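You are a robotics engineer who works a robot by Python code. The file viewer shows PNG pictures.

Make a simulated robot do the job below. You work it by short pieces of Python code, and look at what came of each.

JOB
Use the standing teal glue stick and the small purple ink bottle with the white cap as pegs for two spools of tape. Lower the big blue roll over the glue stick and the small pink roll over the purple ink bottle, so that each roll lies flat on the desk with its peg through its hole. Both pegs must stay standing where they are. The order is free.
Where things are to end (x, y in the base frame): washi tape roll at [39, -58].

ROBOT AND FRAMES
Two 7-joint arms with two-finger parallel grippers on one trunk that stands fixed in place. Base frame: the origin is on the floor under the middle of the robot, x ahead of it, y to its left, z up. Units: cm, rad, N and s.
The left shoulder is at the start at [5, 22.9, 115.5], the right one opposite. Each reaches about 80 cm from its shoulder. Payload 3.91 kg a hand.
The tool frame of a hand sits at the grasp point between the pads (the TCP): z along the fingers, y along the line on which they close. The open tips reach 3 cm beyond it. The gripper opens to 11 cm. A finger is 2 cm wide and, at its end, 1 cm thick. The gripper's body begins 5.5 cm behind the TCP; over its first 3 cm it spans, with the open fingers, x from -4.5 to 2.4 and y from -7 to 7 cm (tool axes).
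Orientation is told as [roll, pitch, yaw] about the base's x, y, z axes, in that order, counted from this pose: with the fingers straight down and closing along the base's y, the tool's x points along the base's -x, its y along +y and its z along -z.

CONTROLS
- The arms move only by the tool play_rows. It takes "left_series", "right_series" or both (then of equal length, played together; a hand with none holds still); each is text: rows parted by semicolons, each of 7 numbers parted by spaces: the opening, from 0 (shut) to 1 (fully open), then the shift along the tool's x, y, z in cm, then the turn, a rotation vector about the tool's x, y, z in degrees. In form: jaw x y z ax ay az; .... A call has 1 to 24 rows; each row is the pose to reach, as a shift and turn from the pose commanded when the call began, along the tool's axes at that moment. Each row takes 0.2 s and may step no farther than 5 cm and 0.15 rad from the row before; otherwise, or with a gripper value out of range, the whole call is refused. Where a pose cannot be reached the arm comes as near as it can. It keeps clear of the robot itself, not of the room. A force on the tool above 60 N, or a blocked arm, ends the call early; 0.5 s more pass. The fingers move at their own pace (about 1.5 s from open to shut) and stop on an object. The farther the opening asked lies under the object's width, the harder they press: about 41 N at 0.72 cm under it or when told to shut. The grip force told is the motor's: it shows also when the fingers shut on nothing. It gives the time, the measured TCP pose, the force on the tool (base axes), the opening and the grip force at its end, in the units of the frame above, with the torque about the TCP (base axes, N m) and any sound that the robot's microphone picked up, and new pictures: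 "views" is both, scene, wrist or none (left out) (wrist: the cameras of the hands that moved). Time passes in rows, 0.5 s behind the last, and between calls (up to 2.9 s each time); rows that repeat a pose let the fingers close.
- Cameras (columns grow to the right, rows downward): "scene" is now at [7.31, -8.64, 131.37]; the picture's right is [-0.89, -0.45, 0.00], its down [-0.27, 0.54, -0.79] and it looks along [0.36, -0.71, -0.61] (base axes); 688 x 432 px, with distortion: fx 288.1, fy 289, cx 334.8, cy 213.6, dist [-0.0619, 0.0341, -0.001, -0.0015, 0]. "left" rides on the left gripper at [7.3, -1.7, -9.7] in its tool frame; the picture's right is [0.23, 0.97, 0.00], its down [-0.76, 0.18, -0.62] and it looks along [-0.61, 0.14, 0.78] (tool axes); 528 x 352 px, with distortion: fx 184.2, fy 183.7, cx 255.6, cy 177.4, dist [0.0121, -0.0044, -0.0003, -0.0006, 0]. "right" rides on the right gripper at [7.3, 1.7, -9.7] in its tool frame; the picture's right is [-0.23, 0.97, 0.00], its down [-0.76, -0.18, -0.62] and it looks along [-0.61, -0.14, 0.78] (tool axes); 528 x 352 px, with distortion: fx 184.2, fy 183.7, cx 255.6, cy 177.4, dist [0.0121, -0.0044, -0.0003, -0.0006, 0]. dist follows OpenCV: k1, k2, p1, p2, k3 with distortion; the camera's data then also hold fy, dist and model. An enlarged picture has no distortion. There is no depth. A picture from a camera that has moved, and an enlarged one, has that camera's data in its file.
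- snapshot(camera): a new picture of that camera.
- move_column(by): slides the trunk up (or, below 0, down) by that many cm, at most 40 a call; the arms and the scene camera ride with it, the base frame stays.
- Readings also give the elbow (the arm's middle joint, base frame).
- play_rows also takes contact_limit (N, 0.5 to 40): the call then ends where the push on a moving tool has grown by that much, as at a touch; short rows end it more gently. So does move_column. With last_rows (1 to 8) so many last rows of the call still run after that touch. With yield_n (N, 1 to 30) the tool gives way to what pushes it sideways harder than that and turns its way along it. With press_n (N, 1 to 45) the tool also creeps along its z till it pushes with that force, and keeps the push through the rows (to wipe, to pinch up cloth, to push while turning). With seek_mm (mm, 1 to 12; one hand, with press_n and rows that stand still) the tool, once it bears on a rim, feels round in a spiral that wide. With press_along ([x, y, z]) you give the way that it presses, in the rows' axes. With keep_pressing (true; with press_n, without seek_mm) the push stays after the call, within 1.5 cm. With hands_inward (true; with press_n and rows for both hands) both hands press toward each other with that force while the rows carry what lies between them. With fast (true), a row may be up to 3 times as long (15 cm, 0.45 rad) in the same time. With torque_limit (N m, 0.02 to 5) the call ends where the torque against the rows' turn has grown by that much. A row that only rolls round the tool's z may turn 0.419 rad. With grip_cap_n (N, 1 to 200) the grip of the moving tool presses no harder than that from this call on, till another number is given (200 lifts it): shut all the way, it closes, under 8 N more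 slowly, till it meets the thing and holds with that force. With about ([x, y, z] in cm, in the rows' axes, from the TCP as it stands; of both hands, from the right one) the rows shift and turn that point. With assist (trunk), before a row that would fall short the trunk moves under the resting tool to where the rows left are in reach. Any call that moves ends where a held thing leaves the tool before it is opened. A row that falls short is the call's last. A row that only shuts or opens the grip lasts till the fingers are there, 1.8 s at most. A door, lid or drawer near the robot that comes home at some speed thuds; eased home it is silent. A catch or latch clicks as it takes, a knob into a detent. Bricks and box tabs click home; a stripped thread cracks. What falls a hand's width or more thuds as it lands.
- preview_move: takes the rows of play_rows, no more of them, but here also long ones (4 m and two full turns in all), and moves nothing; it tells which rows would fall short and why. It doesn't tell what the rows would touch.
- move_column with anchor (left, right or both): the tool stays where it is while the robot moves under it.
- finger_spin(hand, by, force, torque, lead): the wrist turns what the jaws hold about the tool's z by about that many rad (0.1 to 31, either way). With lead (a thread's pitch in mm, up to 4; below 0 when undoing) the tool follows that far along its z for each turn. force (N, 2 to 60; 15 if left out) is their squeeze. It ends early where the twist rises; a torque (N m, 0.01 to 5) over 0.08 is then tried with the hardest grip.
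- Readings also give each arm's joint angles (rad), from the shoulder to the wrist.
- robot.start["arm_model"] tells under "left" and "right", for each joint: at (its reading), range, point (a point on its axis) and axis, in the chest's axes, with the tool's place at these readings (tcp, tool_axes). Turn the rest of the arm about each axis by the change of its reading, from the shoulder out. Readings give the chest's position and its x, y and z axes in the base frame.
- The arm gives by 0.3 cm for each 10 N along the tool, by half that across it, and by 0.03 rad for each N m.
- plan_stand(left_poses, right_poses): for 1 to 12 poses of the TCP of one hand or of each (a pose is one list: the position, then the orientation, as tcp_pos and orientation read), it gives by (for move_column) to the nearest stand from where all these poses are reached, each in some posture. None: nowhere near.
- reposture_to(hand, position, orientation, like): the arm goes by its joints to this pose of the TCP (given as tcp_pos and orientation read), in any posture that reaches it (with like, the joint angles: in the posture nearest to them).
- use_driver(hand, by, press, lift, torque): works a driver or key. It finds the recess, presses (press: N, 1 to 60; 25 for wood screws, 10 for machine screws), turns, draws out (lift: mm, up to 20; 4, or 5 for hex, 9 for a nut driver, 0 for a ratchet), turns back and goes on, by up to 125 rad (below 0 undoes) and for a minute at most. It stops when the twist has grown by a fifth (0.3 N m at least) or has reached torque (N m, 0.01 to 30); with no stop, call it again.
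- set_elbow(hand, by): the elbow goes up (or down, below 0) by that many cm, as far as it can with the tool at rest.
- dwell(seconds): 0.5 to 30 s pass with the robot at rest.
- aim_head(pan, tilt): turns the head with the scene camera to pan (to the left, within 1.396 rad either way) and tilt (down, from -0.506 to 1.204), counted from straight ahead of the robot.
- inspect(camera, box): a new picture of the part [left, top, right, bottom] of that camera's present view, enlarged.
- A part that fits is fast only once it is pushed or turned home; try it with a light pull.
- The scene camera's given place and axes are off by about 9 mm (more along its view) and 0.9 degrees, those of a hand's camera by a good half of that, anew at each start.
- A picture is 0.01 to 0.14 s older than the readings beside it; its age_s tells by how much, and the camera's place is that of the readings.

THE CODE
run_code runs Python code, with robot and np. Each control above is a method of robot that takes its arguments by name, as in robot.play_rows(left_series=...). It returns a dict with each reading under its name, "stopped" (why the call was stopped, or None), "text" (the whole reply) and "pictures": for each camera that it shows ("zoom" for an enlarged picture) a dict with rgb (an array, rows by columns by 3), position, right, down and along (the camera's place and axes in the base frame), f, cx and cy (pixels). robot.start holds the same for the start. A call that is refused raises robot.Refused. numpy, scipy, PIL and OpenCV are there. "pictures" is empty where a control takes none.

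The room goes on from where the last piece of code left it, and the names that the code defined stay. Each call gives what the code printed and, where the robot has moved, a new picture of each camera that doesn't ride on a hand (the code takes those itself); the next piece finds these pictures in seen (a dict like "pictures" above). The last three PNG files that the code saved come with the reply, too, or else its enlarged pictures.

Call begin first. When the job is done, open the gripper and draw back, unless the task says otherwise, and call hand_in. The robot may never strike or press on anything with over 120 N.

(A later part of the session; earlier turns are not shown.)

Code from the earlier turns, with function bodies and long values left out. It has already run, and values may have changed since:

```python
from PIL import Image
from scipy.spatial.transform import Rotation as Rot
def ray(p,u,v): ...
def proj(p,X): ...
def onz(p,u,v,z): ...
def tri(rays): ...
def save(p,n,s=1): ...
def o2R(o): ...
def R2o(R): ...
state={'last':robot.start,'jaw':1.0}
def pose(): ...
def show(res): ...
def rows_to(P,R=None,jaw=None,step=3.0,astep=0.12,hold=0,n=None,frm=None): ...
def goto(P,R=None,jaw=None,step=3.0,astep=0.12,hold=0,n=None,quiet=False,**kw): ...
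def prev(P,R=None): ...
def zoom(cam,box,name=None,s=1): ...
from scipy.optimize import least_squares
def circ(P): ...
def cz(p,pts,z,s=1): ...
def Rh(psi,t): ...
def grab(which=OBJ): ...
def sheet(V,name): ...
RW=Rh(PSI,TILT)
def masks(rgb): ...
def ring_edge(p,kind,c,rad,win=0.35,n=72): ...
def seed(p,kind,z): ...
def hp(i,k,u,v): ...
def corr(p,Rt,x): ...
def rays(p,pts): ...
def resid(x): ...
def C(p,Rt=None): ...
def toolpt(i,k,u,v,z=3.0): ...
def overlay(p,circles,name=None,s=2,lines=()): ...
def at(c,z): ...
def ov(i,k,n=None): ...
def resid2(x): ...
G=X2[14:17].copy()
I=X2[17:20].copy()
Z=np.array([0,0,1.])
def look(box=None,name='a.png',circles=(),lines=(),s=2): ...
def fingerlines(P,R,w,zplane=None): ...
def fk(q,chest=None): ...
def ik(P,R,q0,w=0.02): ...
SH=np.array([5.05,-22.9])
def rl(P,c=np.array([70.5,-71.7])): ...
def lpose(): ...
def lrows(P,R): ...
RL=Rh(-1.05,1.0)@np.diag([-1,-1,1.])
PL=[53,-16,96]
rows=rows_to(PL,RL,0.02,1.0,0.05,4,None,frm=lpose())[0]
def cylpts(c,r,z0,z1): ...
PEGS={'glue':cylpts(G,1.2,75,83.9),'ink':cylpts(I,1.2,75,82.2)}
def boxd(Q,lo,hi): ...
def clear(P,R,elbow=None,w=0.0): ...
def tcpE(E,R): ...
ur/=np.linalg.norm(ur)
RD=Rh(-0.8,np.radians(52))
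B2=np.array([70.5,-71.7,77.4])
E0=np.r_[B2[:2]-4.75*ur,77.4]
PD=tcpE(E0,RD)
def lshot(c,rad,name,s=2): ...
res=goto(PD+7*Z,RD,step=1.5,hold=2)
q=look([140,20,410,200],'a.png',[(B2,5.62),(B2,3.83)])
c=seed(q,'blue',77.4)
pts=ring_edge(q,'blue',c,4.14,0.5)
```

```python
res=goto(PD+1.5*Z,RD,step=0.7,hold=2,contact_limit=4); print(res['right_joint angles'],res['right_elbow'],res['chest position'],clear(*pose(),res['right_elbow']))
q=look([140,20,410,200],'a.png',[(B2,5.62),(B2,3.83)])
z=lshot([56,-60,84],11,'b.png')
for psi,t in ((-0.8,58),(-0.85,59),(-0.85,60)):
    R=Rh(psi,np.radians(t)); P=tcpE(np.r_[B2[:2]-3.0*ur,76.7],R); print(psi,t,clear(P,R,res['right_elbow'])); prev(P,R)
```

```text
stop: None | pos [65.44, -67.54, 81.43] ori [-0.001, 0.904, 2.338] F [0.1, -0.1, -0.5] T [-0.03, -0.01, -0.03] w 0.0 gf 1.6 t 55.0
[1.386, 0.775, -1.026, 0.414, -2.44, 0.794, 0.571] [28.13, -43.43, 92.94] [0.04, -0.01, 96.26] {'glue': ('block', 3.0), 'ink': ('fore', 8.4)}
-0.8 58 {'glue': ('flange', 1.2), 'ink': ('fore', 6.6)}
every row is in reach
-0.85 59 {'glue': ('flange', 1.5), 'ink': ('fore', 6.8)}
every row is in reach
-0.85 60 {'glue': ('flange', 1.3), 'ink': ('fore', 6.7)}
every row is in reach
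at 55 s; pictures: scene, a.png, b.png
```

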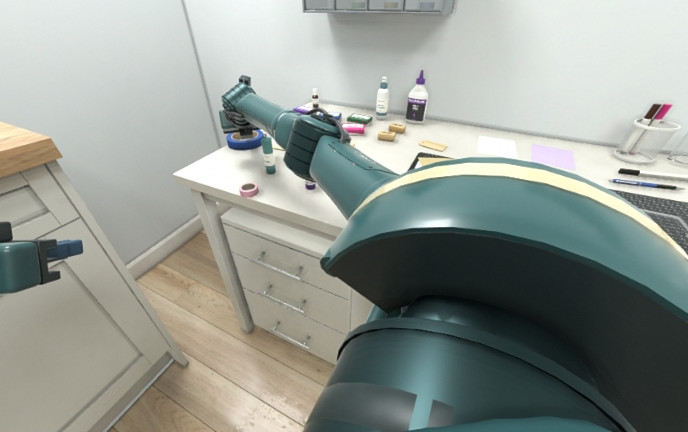

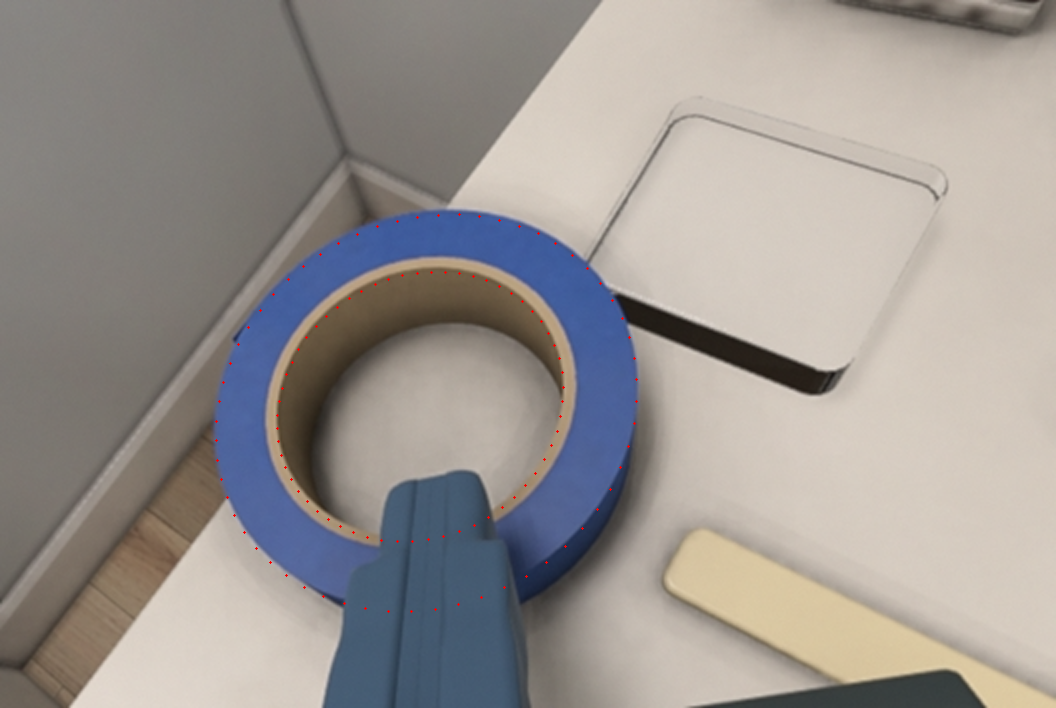

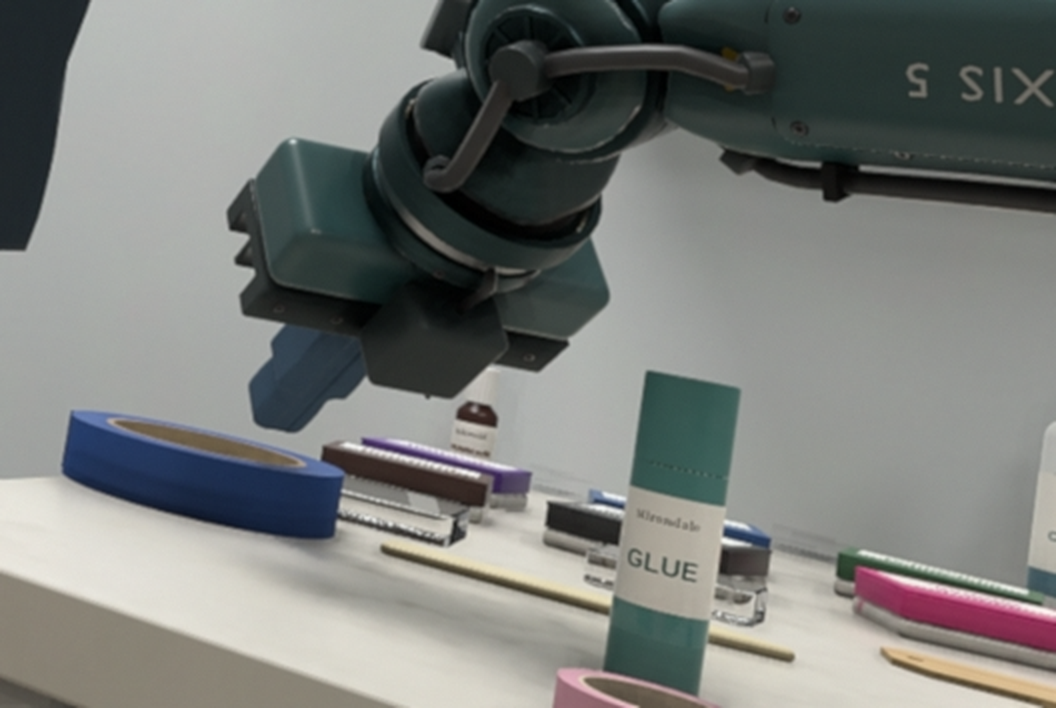

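```python
print('folder corners',onz(q,667/2,585/2,75.3),onz(q,705/2,530/2,75.3))
def clear(P,R,elbow=None,w=0.0):
    out={}
    for k,pts in PEGS.items():
        Q=(pts-P)@R; W=P-19*R[:,2]
        def cyl(r,z0,z1): return np.hypot(np.maximum(0,np.hypot(Q[:,0],Q[:,1])-r),np.maximum(0,np.maximum(z0-Q[:,2],Q[:,2]-z1))).min()
        d={'wrist':np.linalg.norm(pts-W,axis=1).min()-4.7,
           'flange':min(cyl(4.2,-14,-11),cyl(3.3,-19,-14)),
           'body':boxd(Q,[-2.5,-7.1,-11.5],[2.5,7.1,-5.5]),'block':boxd(Q,[-4.5,-2.3,-10.5],[0,2.3,-5.5]),
           'fing':min(boxd(Q,[-1,w/2,-5.5],[1,w/2+1.5,3]),boxd(Q,[-1,-w/2-1.5,-5.5],[1,-w/2,3]))}
        if elbow is not None:
            e=np.array(elbow)-W; t=np.clip((pts-W)@e/(e@e),0,1); d['fore']=np.linalg.norm(pts-W-t[:,None]*e,axis=1).min()-4.5
        m=min(d,key=d.get); out[k]=(m,round(float(d[m]),1))
    return out
E1=np.r_[np.array([70.49,-71.76])+2.7*np.array([-0.62,0.785]),76.9]
path=[(E1,-0.8,58),(E1+[-0.7,2.0,-0.2],-0.78,52),(E1+[-1.4,4.5,-0.4],-0.74,45),(E1+[-2.4,7.5,-0.6],-0.68,37),(E1+[-4.2,11,-0.7],-0.6,28),(E1+[-6.5,14,-0.7],-0.55,22),(E1+[-9.2,16.5,-0.7],-0.5,15)]
for E,psi,t in path:
    R=Rh(psi,np.radians(t)); P=tcpE(E,R); W=P-19*R[:,2]; print(E,t,'r %.1f z %.1f d %.1f'%(np.linalg.norm(W[:2]-SH),W[2],np.linalg.norm(W-np.r_[SH,96.3])),clear(P,R,[28,-43,93]))
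R1=Rh(-0.8,np.radians(58)); P1=tcpE(E1,R1)
res=goto(P1+1.6*Z,R1,step=0.5,astep=0.03,hold=2,contact_limit=4); print(res['right_joint angles'],res['right_elbow'],clear(*pose(),res['right_elbow']))
q=look([140,20,410,200],'a.png',[(B2,5.62),(B2,3.83)])
z=lshot([58,-62,82],10,'b.png')
```

```text
folder corners [ 62.66 -71.56  75.3 ] [ 62.66 -73.32  75.3 ]
[ 68.82 -69.64  76.9 ] 58 r 61.3 z 89.4 d 61.6 {'glue': ('wrist', 2.2), 'ink': ('fore', 7.0)}
[ 68.12 -67.64  76.7 ] 52 r 60.9 z 91.0 d 61.1 {'glue': ('flange', 2.9), 'ink': ('fore', 8.0)}
[ 67.42 -65.14  76.5 ] 45 r 60.7 z 92.8 d 60.8 {'glue': ('body', 2.9), 'ink': ('fore', 8.9)}
[ 66.42 -62.14  76.3 ] 37 r 60.5 z 94.5 d 60.5 {'glue': ('body', 3.0), 'ink': ('fore', 9.9)}
[ 64.62 -58.64  76.2 ] 28 r 60.0 z 96.1 d 60.0 {'glue': ('body', 2.4), 'ink': ('fore', 10.8)}
[ 62.32 -55.64  76.2 ] 22 r 58.7 z 97.0 d 58.7 {'glue': ('body', 1.4), 'ink': ('fore', 11.5)}
[ 59.62 -53.14  76.2 ] 15 r 57.7 z 97.7 d 57.7 {'glue': ('body', 1.3), 'ink': ('fore', 12.0)}
stop: None | pos [66.93, -67.92, 80.97] ori [0.006, 0.987, 2.345] F [0.3, -0.1, -0.6] T [0.0, -0.02, 0.04] w 0.0 gf 2.0 t 56.3
[1.435, 0.642, -1.037, 0.14, -2.459, 0.597, 0.511] [30.76, -39.88, 93.6] {'glue': ('flange', 3.1), 'ink': ('fore', 9.3)}
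at 56 s; pictures: scene, a.png, b.png
```

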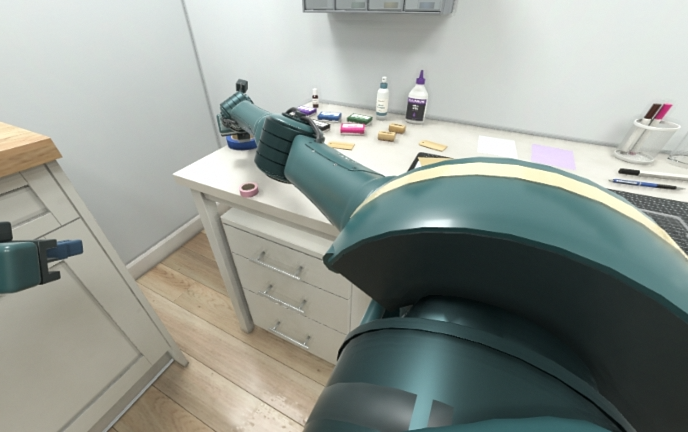

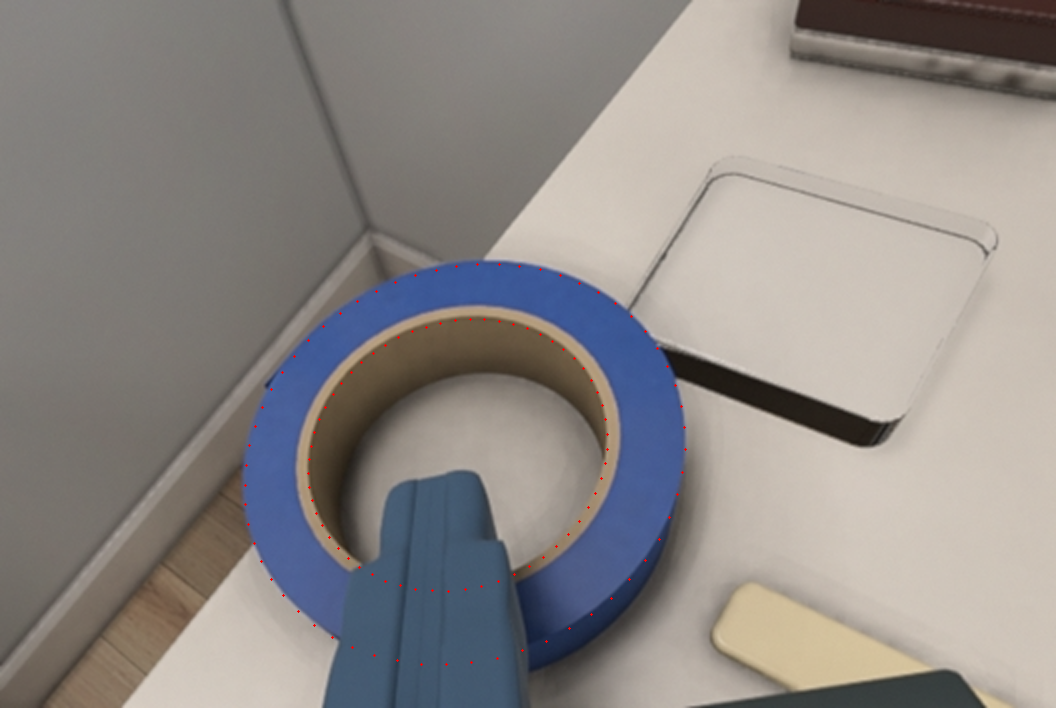

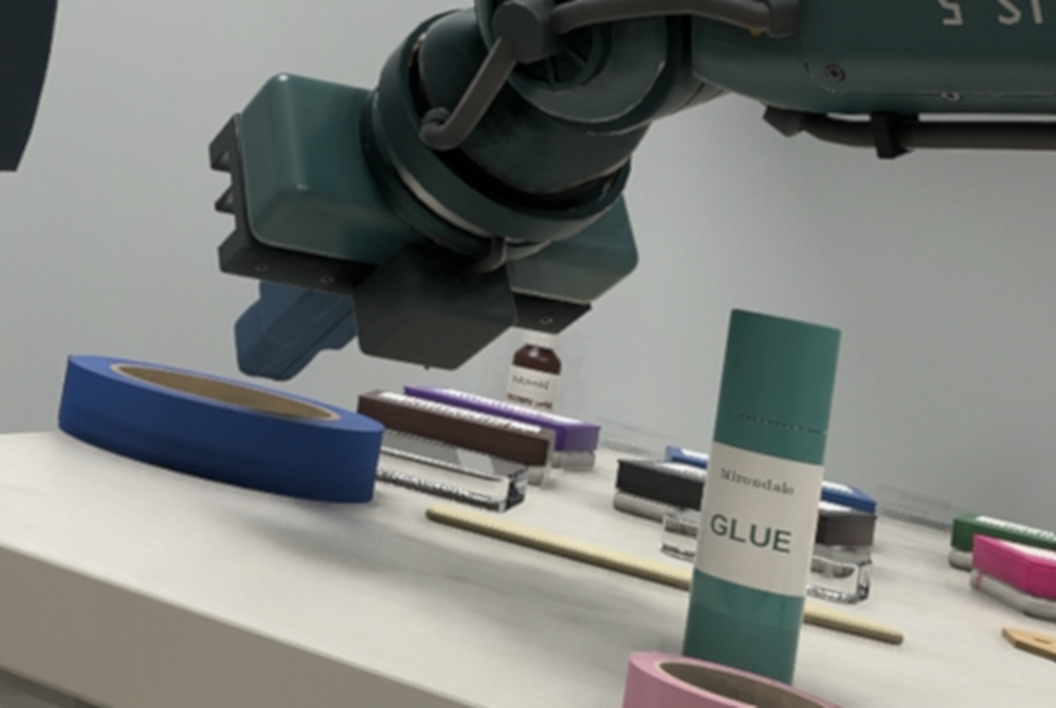

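```python
print([l for l in res['text'].split('\n') if 'reach' in l])
state['cmd']=pose()
def Enow(): P,R=pose(); return P+R@np.array([-1,0,3.])
print(Enow())
R1=Rh(-0.78,np.radians(60)); E1=np.r_[np.array([70.49,-71.76])+2.95*np.array([-0.70,0.714]),76.9]; P1=tcpE(E1,R1)
W=P1-19*R1[:,2]; print(E1,np.linalg.norm(W-np.r_[SH,96.26]),clear(P1,R1,[30,-41,92]))
prev(P1,R1)
res=goto(P1,R1,step=0.25,astep=0.015,hold=2,contact_limit=3); print(Enow(),res['right_joint angles'],clear(*pose(),res['right_elbow']),[l for l in res['text'].split('\n') if 'reach' in l])
q=look([140,20,410,200],'a.png',[(B2,5.62),(B2,3.83)])
z=lshot([58,-62,82],10,'b.png')
```

```text
['right hand out of reach, approached as far as the arm can: row 5 (row 5: the arm is stretched; short by 0.5 cm and 0.017 rad)']
[ 68.28 -69.33  78.48]
[ 68.42 -69.65  76.9 ] 60.916882625479744 {'glue': ('wrist', 1.2), 'ink': ('fore', 7.1)}
every row is in reach
stop: None | pos [66.84, -68.34, 79.47] ori [-0.001, 1.047, 2.362] F [0.3, -0.6, 1.6] T [-0.04, 0.02, 0.0] w 0.0 gf 1.7 t 58.3
[ 68.33 -69.81  77.1 ] [1.363, 0.71, -1.138, 0.274, -2.454, 0.545, 0.654] {'glue': ('wrist', 1.3), 'ink': ('fore', 6.6)} []
at 58 s; pictures: scene, a.png, b.png
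```

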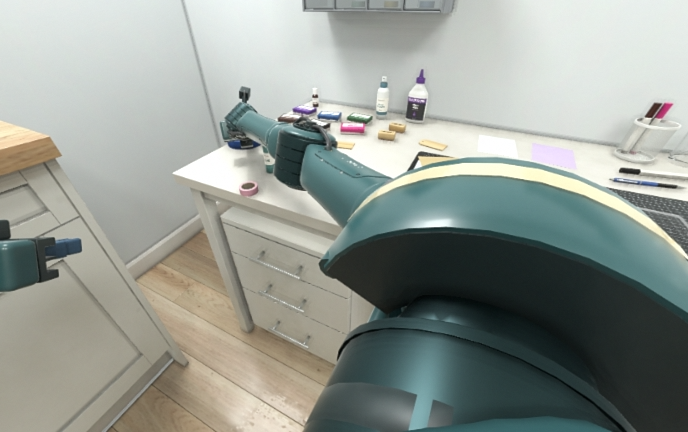

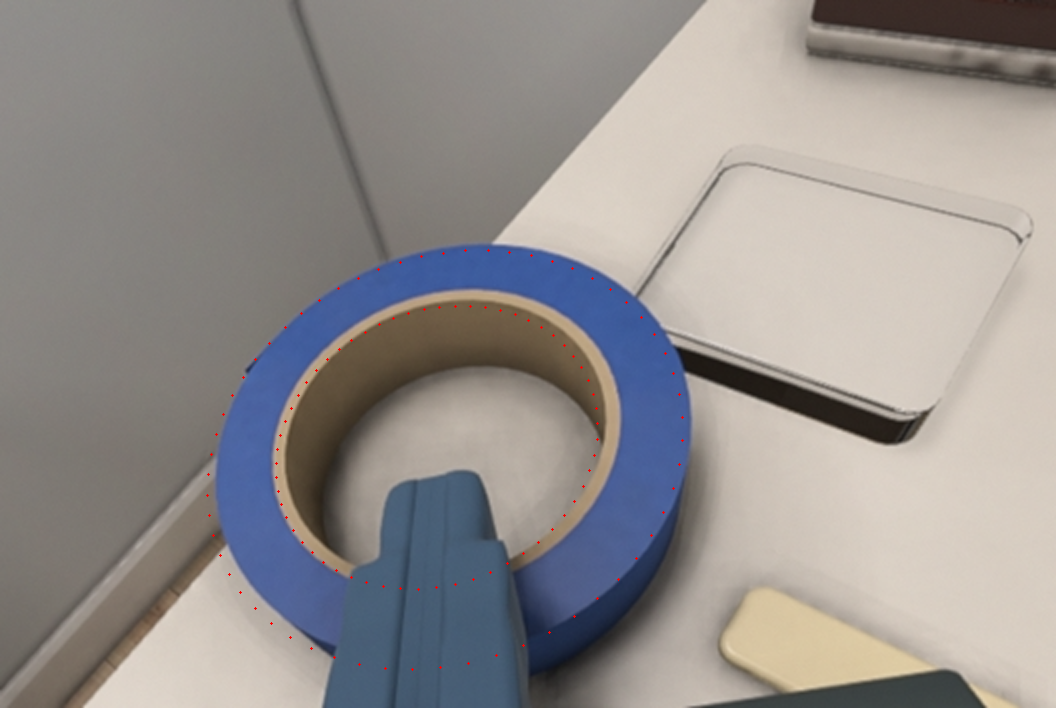

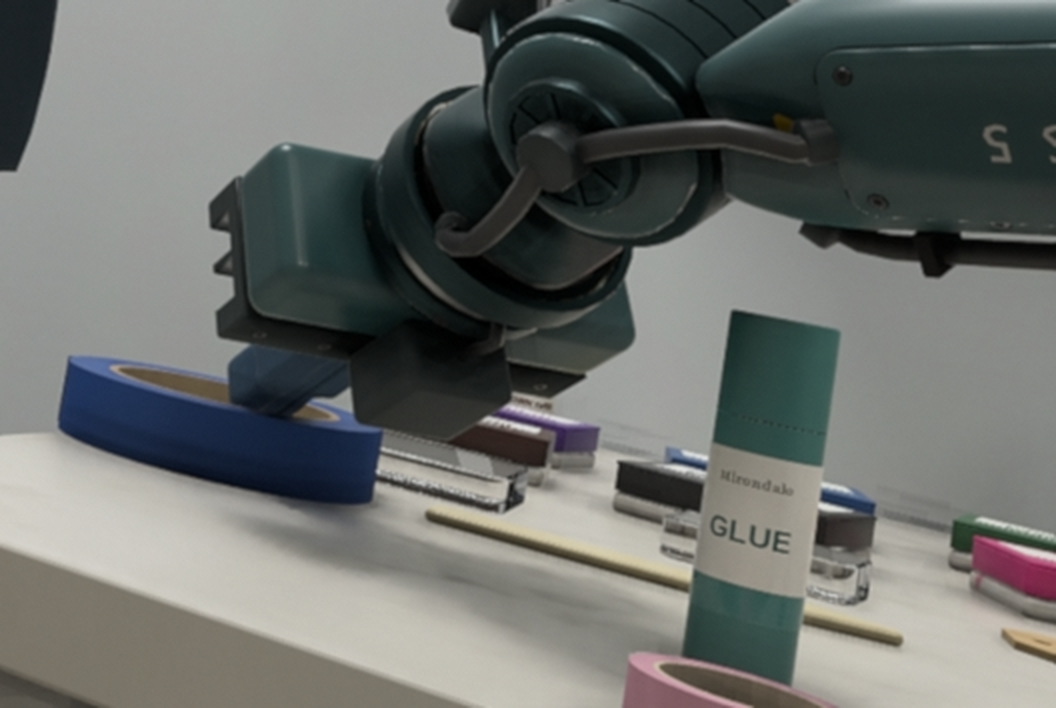

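```python
def blue_now(c0,box=[140,20,440,220],name='a.png'):
    q=C(zoom('right',box)); c=np.array(c0,float)
    r_,g_,b_=masks(q['rgb']); m=((b_-r_)>75)&(b_>140); ys,xs=np.nonzero(m)
    Pp=np.array([onz(q,u,v,c[2]) for u,v in zip(xs[::30],ys[::30])])
    c[:2]=least_squares(lambda cc:np.linalg.norm(Pp[:,:2]-cc,axis=1)-4.85,c[:2],loss='soft_l1',f_scale=0.5).x
    pts=ring_edge(q,'blue',c,4.14,0.7)
    if len(pts)>8:
        cc=cz(q,pts,c[2]); c[:2]=cc[0]; print('blue',c,round(cc[1],2),len(pts))
    else: print('blue rough',c)
    overlay(q,[(c,5.62),(c,3.83)],name); return c
def dragto(E,psi,t,lim=12,step=0.3):
    R=Rh(psi,np.radians(t)); P=tcpE(E,R); W=P-19*R[:,2]
    cl=clear(P,R,state['last']['right_elbow']); print('d %.1f'%np.linalg.norm(W-np.r_[SH,state['last']['chest position'][2]]),cl)
    assert cl['glue'][1]>1.5
    res=goto(P,R,step=step,astep=0.02,hold=1,contact_limit=lim); print('E',Enow(),res['right_elbow'],[l for l in res['text'].split('\n') if 'reach' in l or 'sound' in l])
    return res
res=dragto([67.7,-67.7,76.8],-0.78,54)
Bc=blue_now([70,-70,77.4])
z=lshot([58,-62,82],10,'b.png')
```

```text
d 60.3 {'glue': ('flange', 2.2), 'ink': ('fore', 7.7)}
stop: None | pos [66.16, -66.61, 79.35] ori [-0.003, 0.945, 2.364] F [-0.1, -1.7, 3.7] T [-0.04, -0.08, -0.01] w 0.0 gf 1.5 t 60.1
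E [ 67.48 -67.9   76.78] [28.1, -43.5, 91.51] []
blue [ 69.58 -70.17  77.4 ] 4.15 58
at 60 s; pictures: scene, a.png, b.png
```

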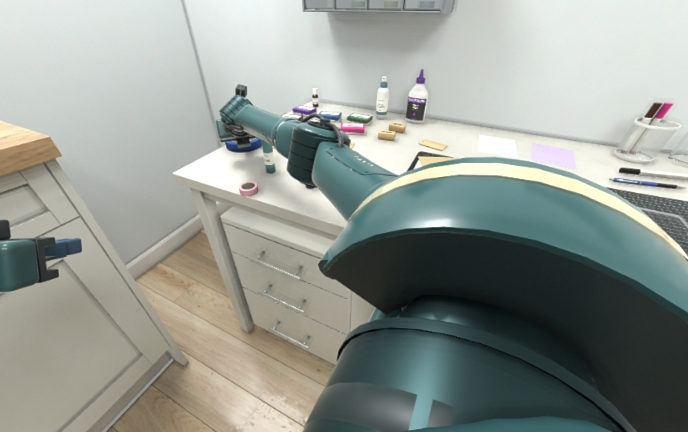

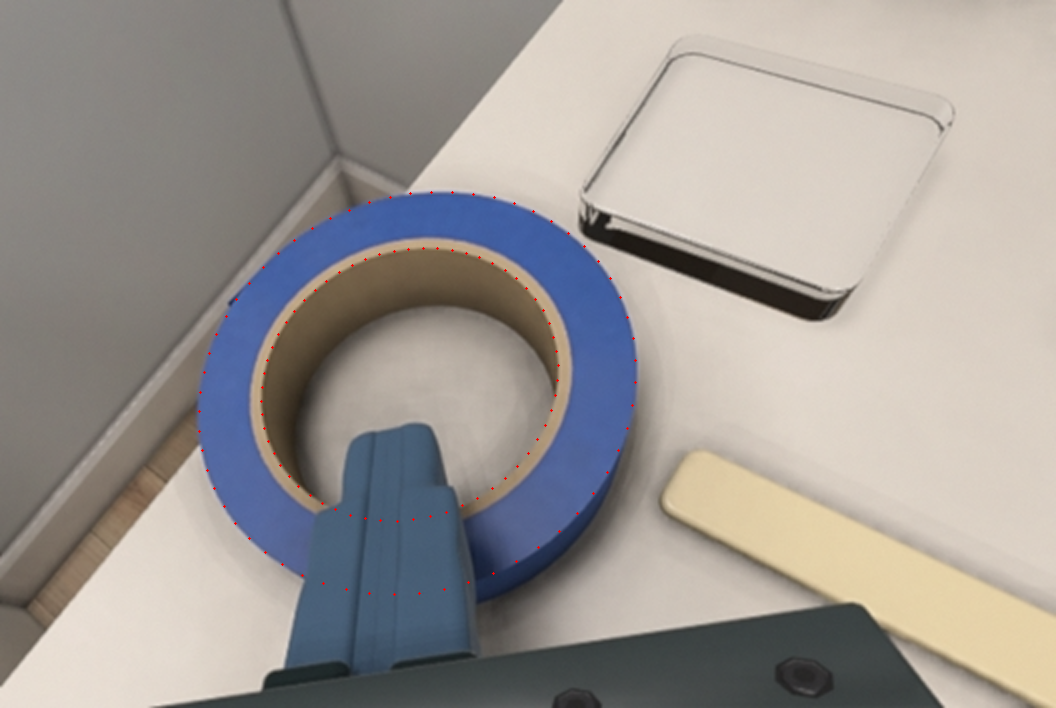

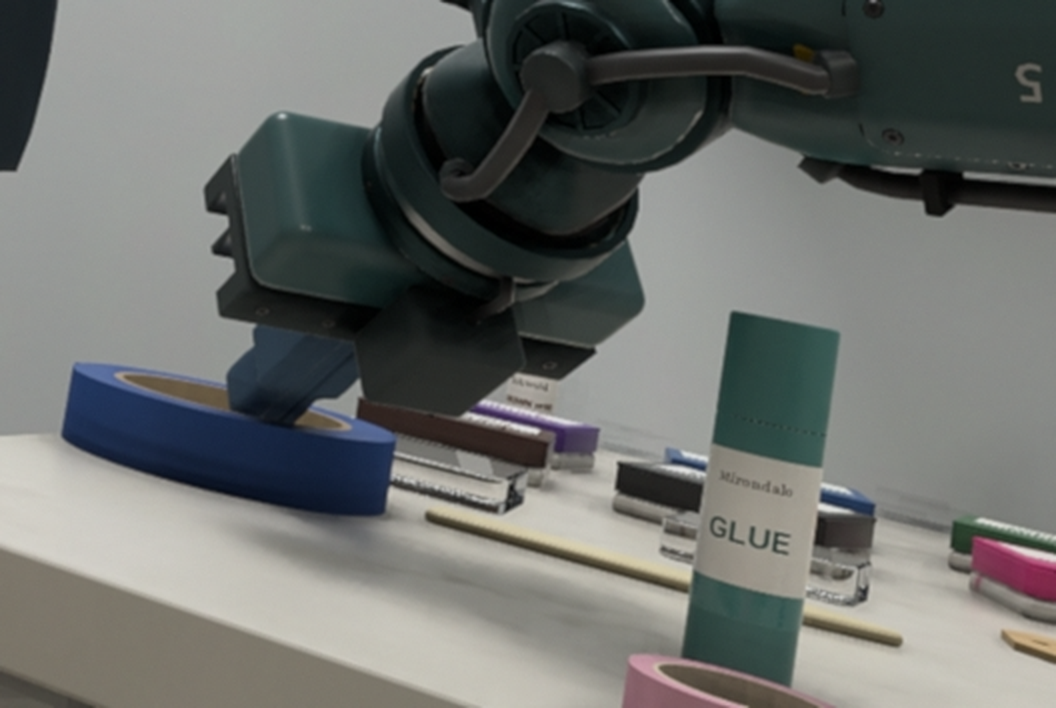

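```python
def best(E,tr,pr):
    bb=None
    for t in tr:
        for psi in pr:
            R=Rh(psi,np.radians(t)); P=tcpE(E,R); W=P-19*R[:,2]; d=np.linalg.norm(W-np.r_[SH,96.3])
            if d>60.4: continue
            c=clear(P,R)['glue'][1]
            if bb is None or c>bb[0]: bb=(c,t,round(psi,2),round(d,1))
    return bb
for E in ([67,-65,76.6],[66,-62,76.4],[64.5,-58.5,76.3],[62.5,-55.5,76.2],[60.5,-53.2,76.2],[58.6,-52.4,76.2]):
    print(E,best(E,range(10,56,3),np.arange(-1.3,-0.3,0.1)))
res=dragto([67.0,-65.0,76.6],-0.78,47)
if not res['stopped']: res=dragto([66.0,-62.0,76.4],-0.78,40)
Bc=blue_now([67.5,-65,77.4])
z=lshot([58,-60,82],10,'b.png')
```

```text
[67, -65, 76.6] (2.6, 46, np.float64(-0.7), np.float64(60.0))
[66, -62, 76.4] (3.9, 52, np.float64(-1.2), np.float64(60.0))
[64.5, -58.5, 76.3] (4.9, 55, np.float64(-1.3), np.float64(58.3))
[62.5, -55.5, 76.2] (6.5, 55, np.float64(-1.3), np.float64(55.5))
[60.5, -53.2, 76.2] (7.8, 52, np.float64(-1.3), np.float64(53.2))
[58.6, -52.4, 76.2] (7.0, 52, np.float64(-1.1), np.float64(48.6))
d 59.9 {'glue': ('body', 2.0), 'ink': ('fore', 8.3)}
stop: None | pos [65.75, -64.0, 79.46] ori [-0.002, 0.825, 2.359] F [0.0, -0.5, 4.7] T [-0.01, -0.08, -0.02] w 0.0 gf 1.5 t 62.3
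E [ 66.84 -65.07  76.69] [27.66, -43.82, 92.28] []
d 59.4 {'glue': ('body', 1.7), 'ink': ('fore', 9.6)}
stop: None | pos [65.07, -61.36, 79.54] ori [-0.003, 0.703, 2.364] F [0.2, -1.2, 4.2] T [-0.04, -0.05, 0.0] w 0.0 gf 1.4 t 64.7
E [ 65.91 -62.18  76.6 ] [27.66, -43.82, 92.28] []
blue [ 67.12 -64.73  77.4 ] 4.12 55
at 65 s; pictures: scene, a.png, b.png
```

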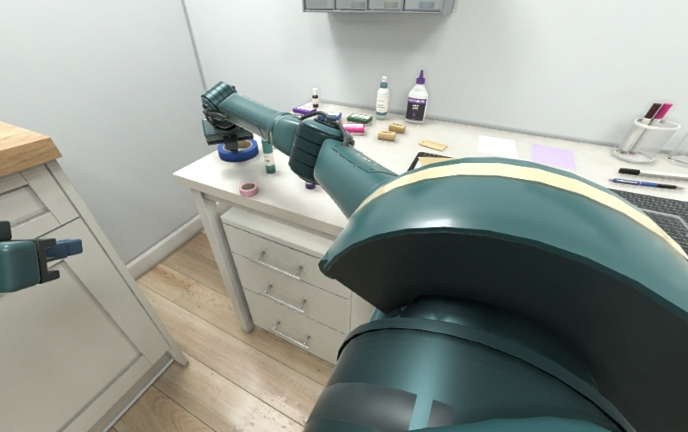

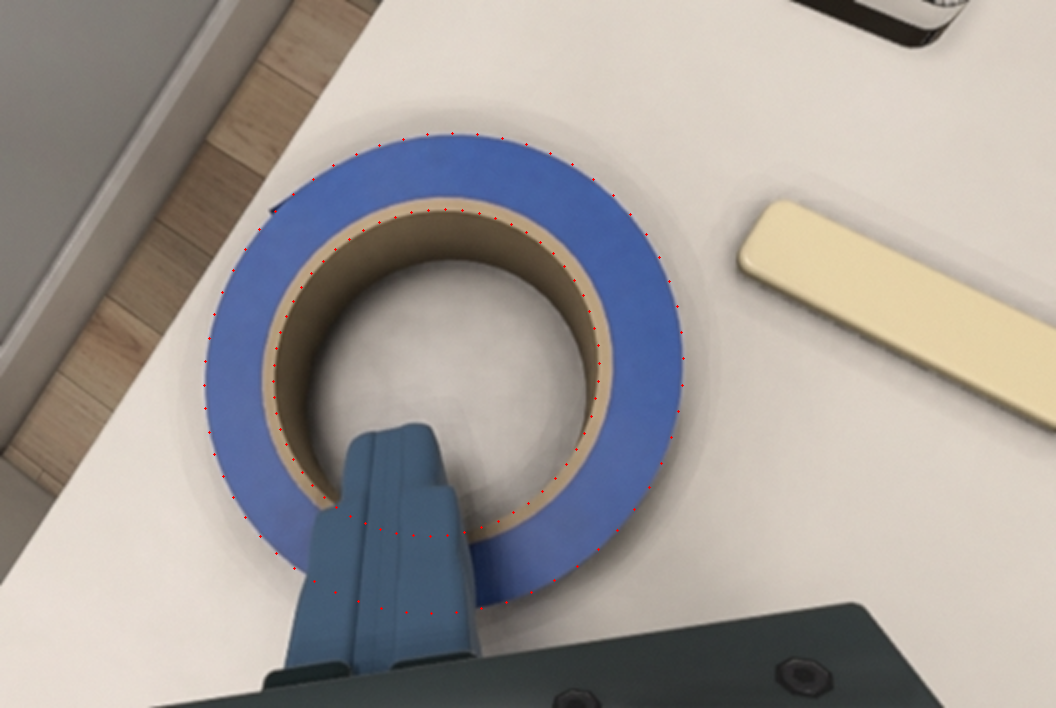

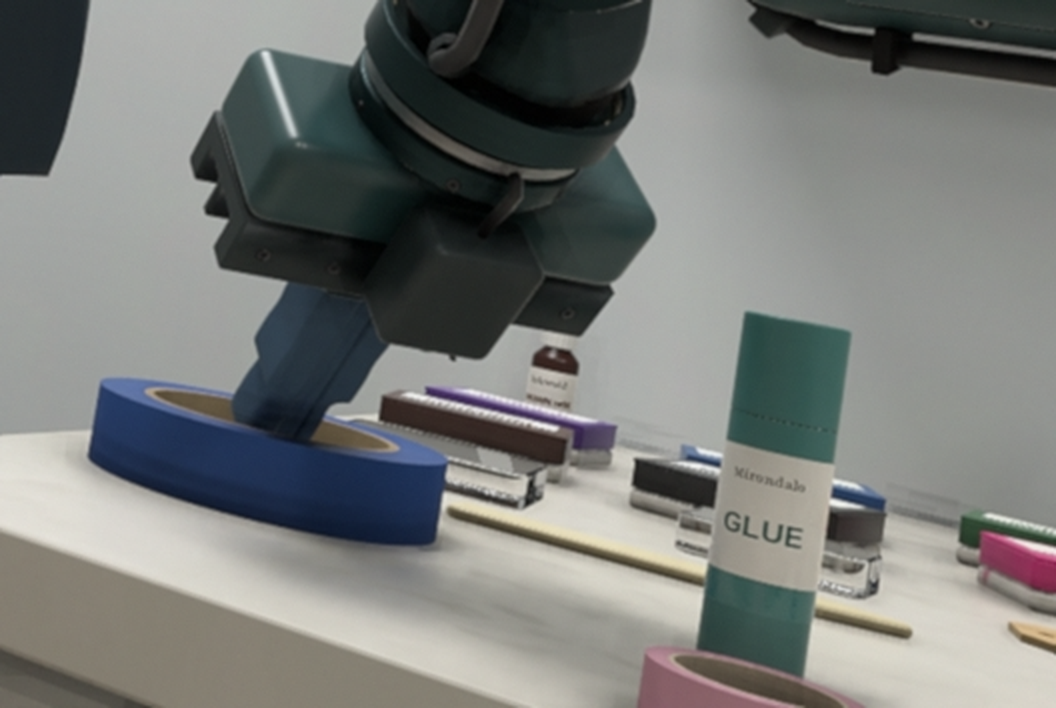

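```python
for E,psi,t in (([65.7,-59.0,76.35],-1.0,39),([64.3,-55.8,76.2],-1.1,36),([61.8,-53.6,76.2],-1.1,34)):
    res=dragto(E,psi,t)
    if res['stopped']: break
Bc=blue_now(np.r_[Enow()[:2]+[1.7,-1.9],77.4])
z=lshot([58,-56,82],10,'b.png')
```

```text
d 59.2 {'glue': ('body', 3.7), 'ink': ('fore', 11.1)}
stop: None | pos [64.92, -58.08, 79.27] ori [-0.006, 0.685, 2.144] F [0.6, -0.8, 1.1] T [-0.02, 0.0, 0.01] w 0.0 gf 1.6 t 67.5
E [ 65.54 -59.01  76.31] [29.25, -42.29, 91.91] []
d 58.1 {'glue': ('body', 4.6), 'ink': ('fore', 12.7)}
stop: None | pos [63.68, -54.93, 79.21] ori [-0.005, 0.627, 2.04] F [-0.2, -0.9, 0.8] T [0.0, 0.02, 0.0] w 0.0 gf 1.6 t 70.3
E [ 64.12 -55.77  76.19] [28.76, -42.54, 91.92] []
d 55.5 {'glue': ('body', 4.4), 'ink': ('fore', 13.1)}
stop: None | pos [61.36, -53.02, 79.34] ori [-0.006, 0.594, 2.039] F [-0.2, -1.3, 1.2] T [0.0, -0.03, -0.01] w 0.0 gf 1.9 t 72.9
E [ 61.76 -53.77  76.29] [26.49, -44.69, 91.11] []
blue [ 63.4  -56.02  77.4 ] 4.14 55
at 73 s; pictures: scene, a.png, b.png
```

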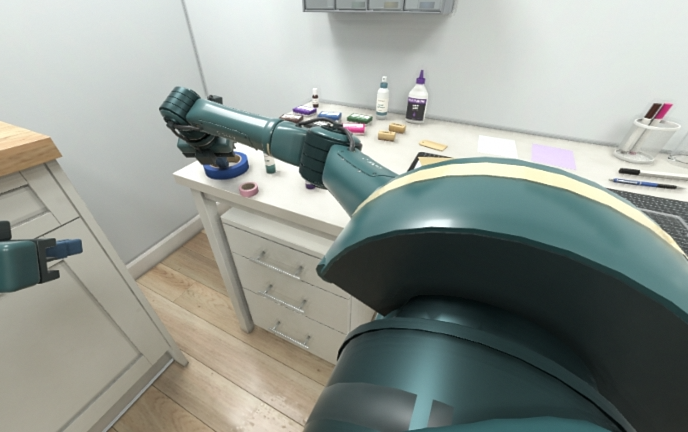

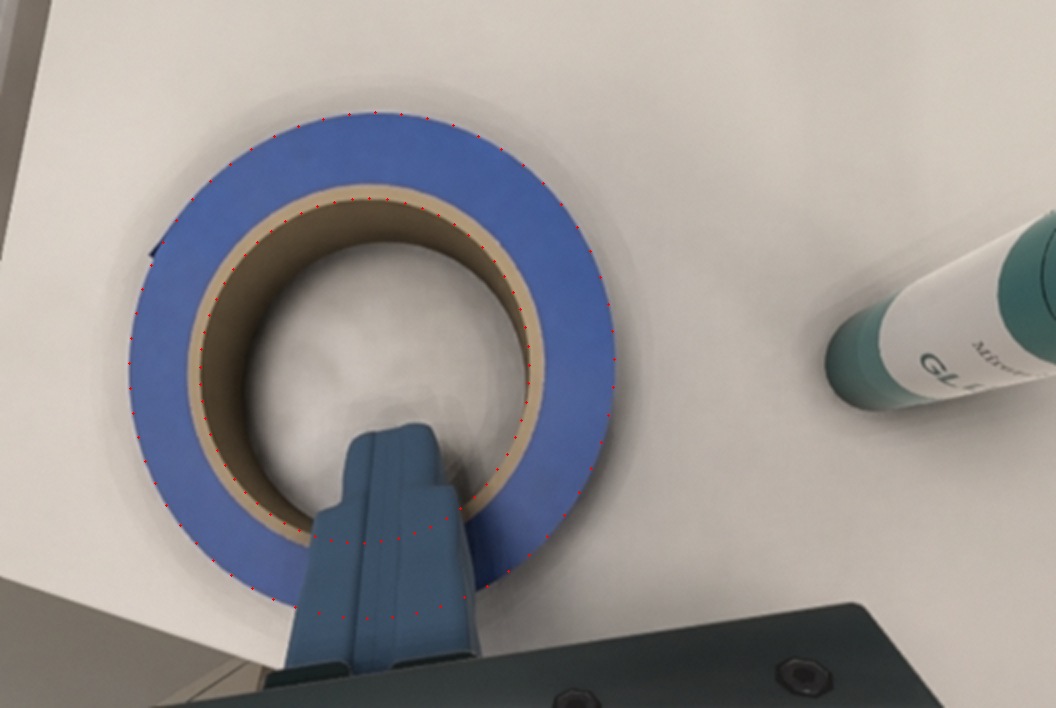

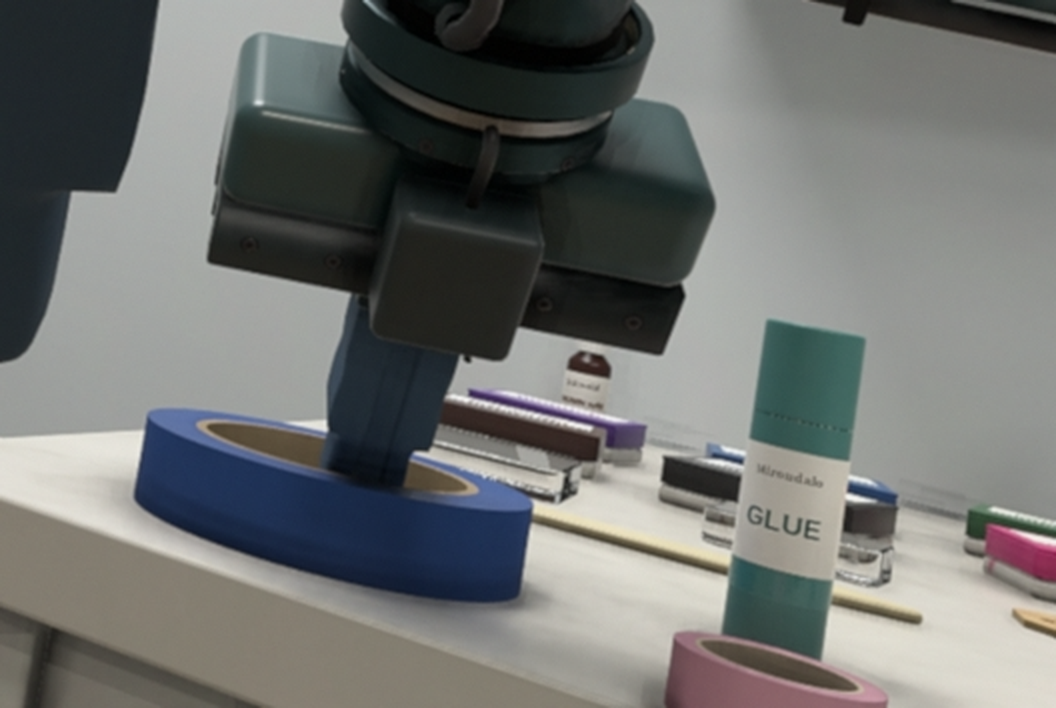

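```python
res=dragto([58.9,-52.3,76.2],-1.05,33)
Bc=blue_now(np.r_[Enow()[:2]+[2.1,-1.7],77.4])
print(np.linalg.norm(Bc[:2]-SH))
R=state['cmd'][1]; P=state['cmd'][0]; u=np.r_[Bc[:2]-Enow()[:2],0]; u/=np.linalg.norm(u)
res=goto(P+0.6*u+0.2*Z,R,step=0.3)
res=goto(P+0.6*u+13*Z,R,step=1.5,hold=1); print(res['right_elbow'])
Bc=blue_now(Bc)
```

```text
d 52.2 {'glue': ('body', 4.6), 'ink': ('body', 11.7)}
stop: None | pos [58.38, -51.62, 79.21] ori [0.005, 0.576, 2.1] F [0.7, 0.1, 0.9] T [0.0, 0.04, 0.01] w 0.0 gf 2.2 t 75.6
E [ 58.77 -52.31  76.15] [23.56, -47.14, 90.93] []
blue [ 60.69 -54.54  77.4 ] 4.12 55
64.01032775805862
stop: None | pos [58.75, -52.04, 79.46] ori [0.003, 0.576, 2.1] F [-0.4, -0.9, 0.1] T [0.0, 0.02, 0.0] w 0.0 gf 2.0 t 76.4
stop: None | pos [58.74, -52.15, 92.22] ori [0.003, 0.576, 2.1] F [-0.5, -0.1, 0.1] T [0.02, -0.01, 0.01] w 0.0 gf 1.6 t 78.6
[26.24, -45.75, 95.92]
blue [ 60.85 -54.5   77.4 ] 4.13 54
at 79 s; pictures: scene, a.png
```

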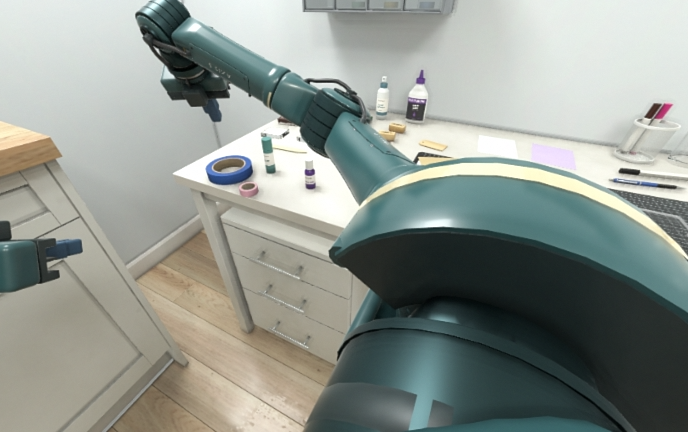

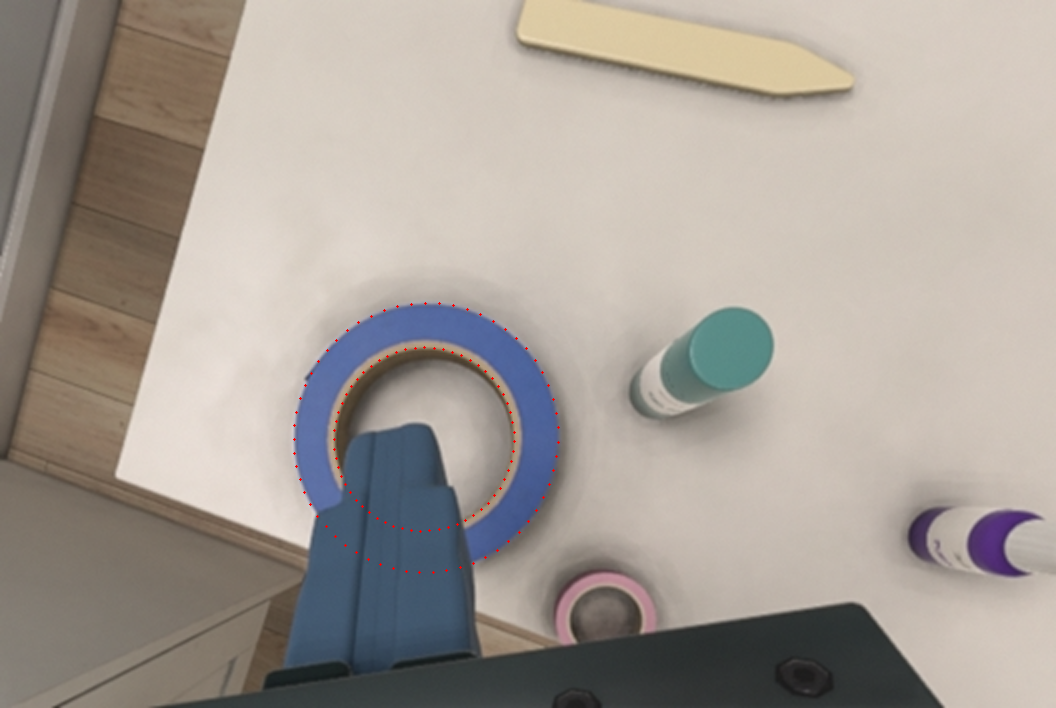

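```python
res=robot.move_column(by=8,anchor='both'); state['last']=res; show(res); print(res['right_joint angles'],res['right_elbow'],res['chest position'],res['left_tcp_pos'])
state['cmd']=pose()
Bc=np.array([60.77,-54.52,77.4])
hB=np.r_[Bc[:2]-SH,0]; hB/=np.linalg.norm(hB); aB=np.arctan2(hB[1],hB[0])
for psi in (aB+np.pi/2,aB-np.pi/2):
    R=Rh(psi,0); P=np.r_[Bc[:2]-4.66*hB[:2],78.9]
    print(psi,P,clear(P,R,None,4.0)); prev(P+12*Z,R)
    for Pq in (P,P+11*Z,np.r_[G[:2]-5.2*hB[:2],78.9]):
        qq,e=ik(Pq,R,np.array([1.4,0.8,-1.2,0.8,-1.8,1.4,-1.0 if psi>0 else 1.9])); print(qq,round(e,3))
```

```text
stop: None | pos [58.76, -52.14, 92.18] ori [0.004, 0.576, 2.1] F [0.6, -0.7, 0.4] T [-0.01, -0.01, 0.0] w 0.0 gf 1.8 t 80.4
[1.349, 0.925, -1.026, 1.185, -2.382, 1.632, 1.133] [24.74, -46.68, 100.16] [0.04, -0.03, 103.72] [52.85, -15.93, 84.82]
1.054631695234145 [ 56.72 -52.22  78.9 ] {'glue': ('block', 3.4), 'ink': ('body', 11.4)}
every row is in reach
[ 1.36  0.78 -1.25  0.57 -1.79  1.53 -1.29] 0.0
[ 1.57  0.79 -1.27  0.57 -1.83  1.74 -1.29] 0.0
[ 1.24  1.17 -1.25  1.03 -1.69  1.51 -1.21] 0.0
-2.086960958355648 [ 56.72 -52.22  78.9 ] {'glue': ('body', 5.4), 'ink': ('body', 11.4)}
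every row is in reach
[ 1.36  0.78 -1.25  0.57 -1.8   1.54  1.85] 0.0
[ 1.57  0.79 -1.26  0.58 -1.84  1.74  1.86] 0.0
[ 1.24  1.17 -1.25  1.03 -1.69  1.52  1.93] 0.0
at 80 s; pictures: scene
```

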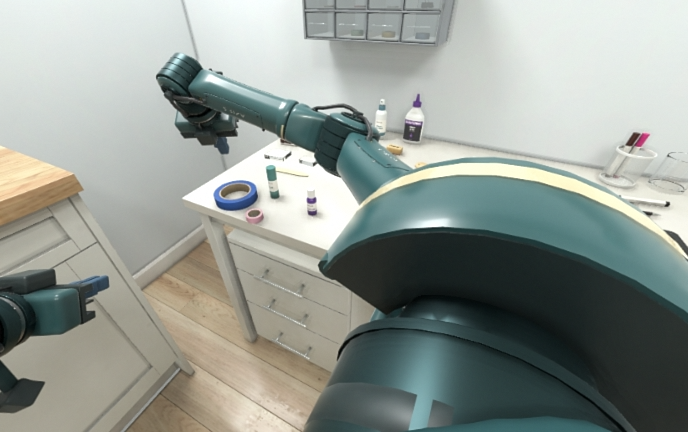

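```python
RV=Rh(aB+np.pi/2,0); PB=np.r_[Bc[:2]-4.66*hB[:2],78.9]
res=goto(PB+13*Z,RV,jaw=0.34,astep=0.11,hold=1); print(res['right_joint angles'],res['right_elbow'])
res=goto(PB+3*Z,RV,step=1.2,hold=2); print(res['right_joint angles'],res['right_elbow'],res['chest position'])
Bc=blue_now(Bc,[170,30,470,230])
z=lshot([56,-55,81],8,'b.png')
```

```text
stop: None | pos [56.78, -52.22, 91.91] ori [0.004, 0.002, -2.09] F [0.8, 0.0, -0.6] T [-0.02, 0.0, 0.0] w 3.69 gf 0.0 t 85.1
[1.585, 0.763, -1.147, 0.546, -1.943, 1.794, -1.309] [28.7, -43.22, 104.58]
stop: None | pos [56.76, -52.29, 81.91] ori [0.004, 0.002, -2.092] F [0.4, -0.5, 0.6] T [-0.01, -0.01, 0.0] w 3.69 gf 0.1 t 87.3
[1.375, 0.792, -1.136, 0.604, -1.89, 1.616, -1.278] [27.81, -43.36, 100.28] [0.03, -0.03, 103.72]
blue [ 60.86 -54.45  77.4 ] 4.1 52
at 87 s; pictures: scene, a.png, b.png
```

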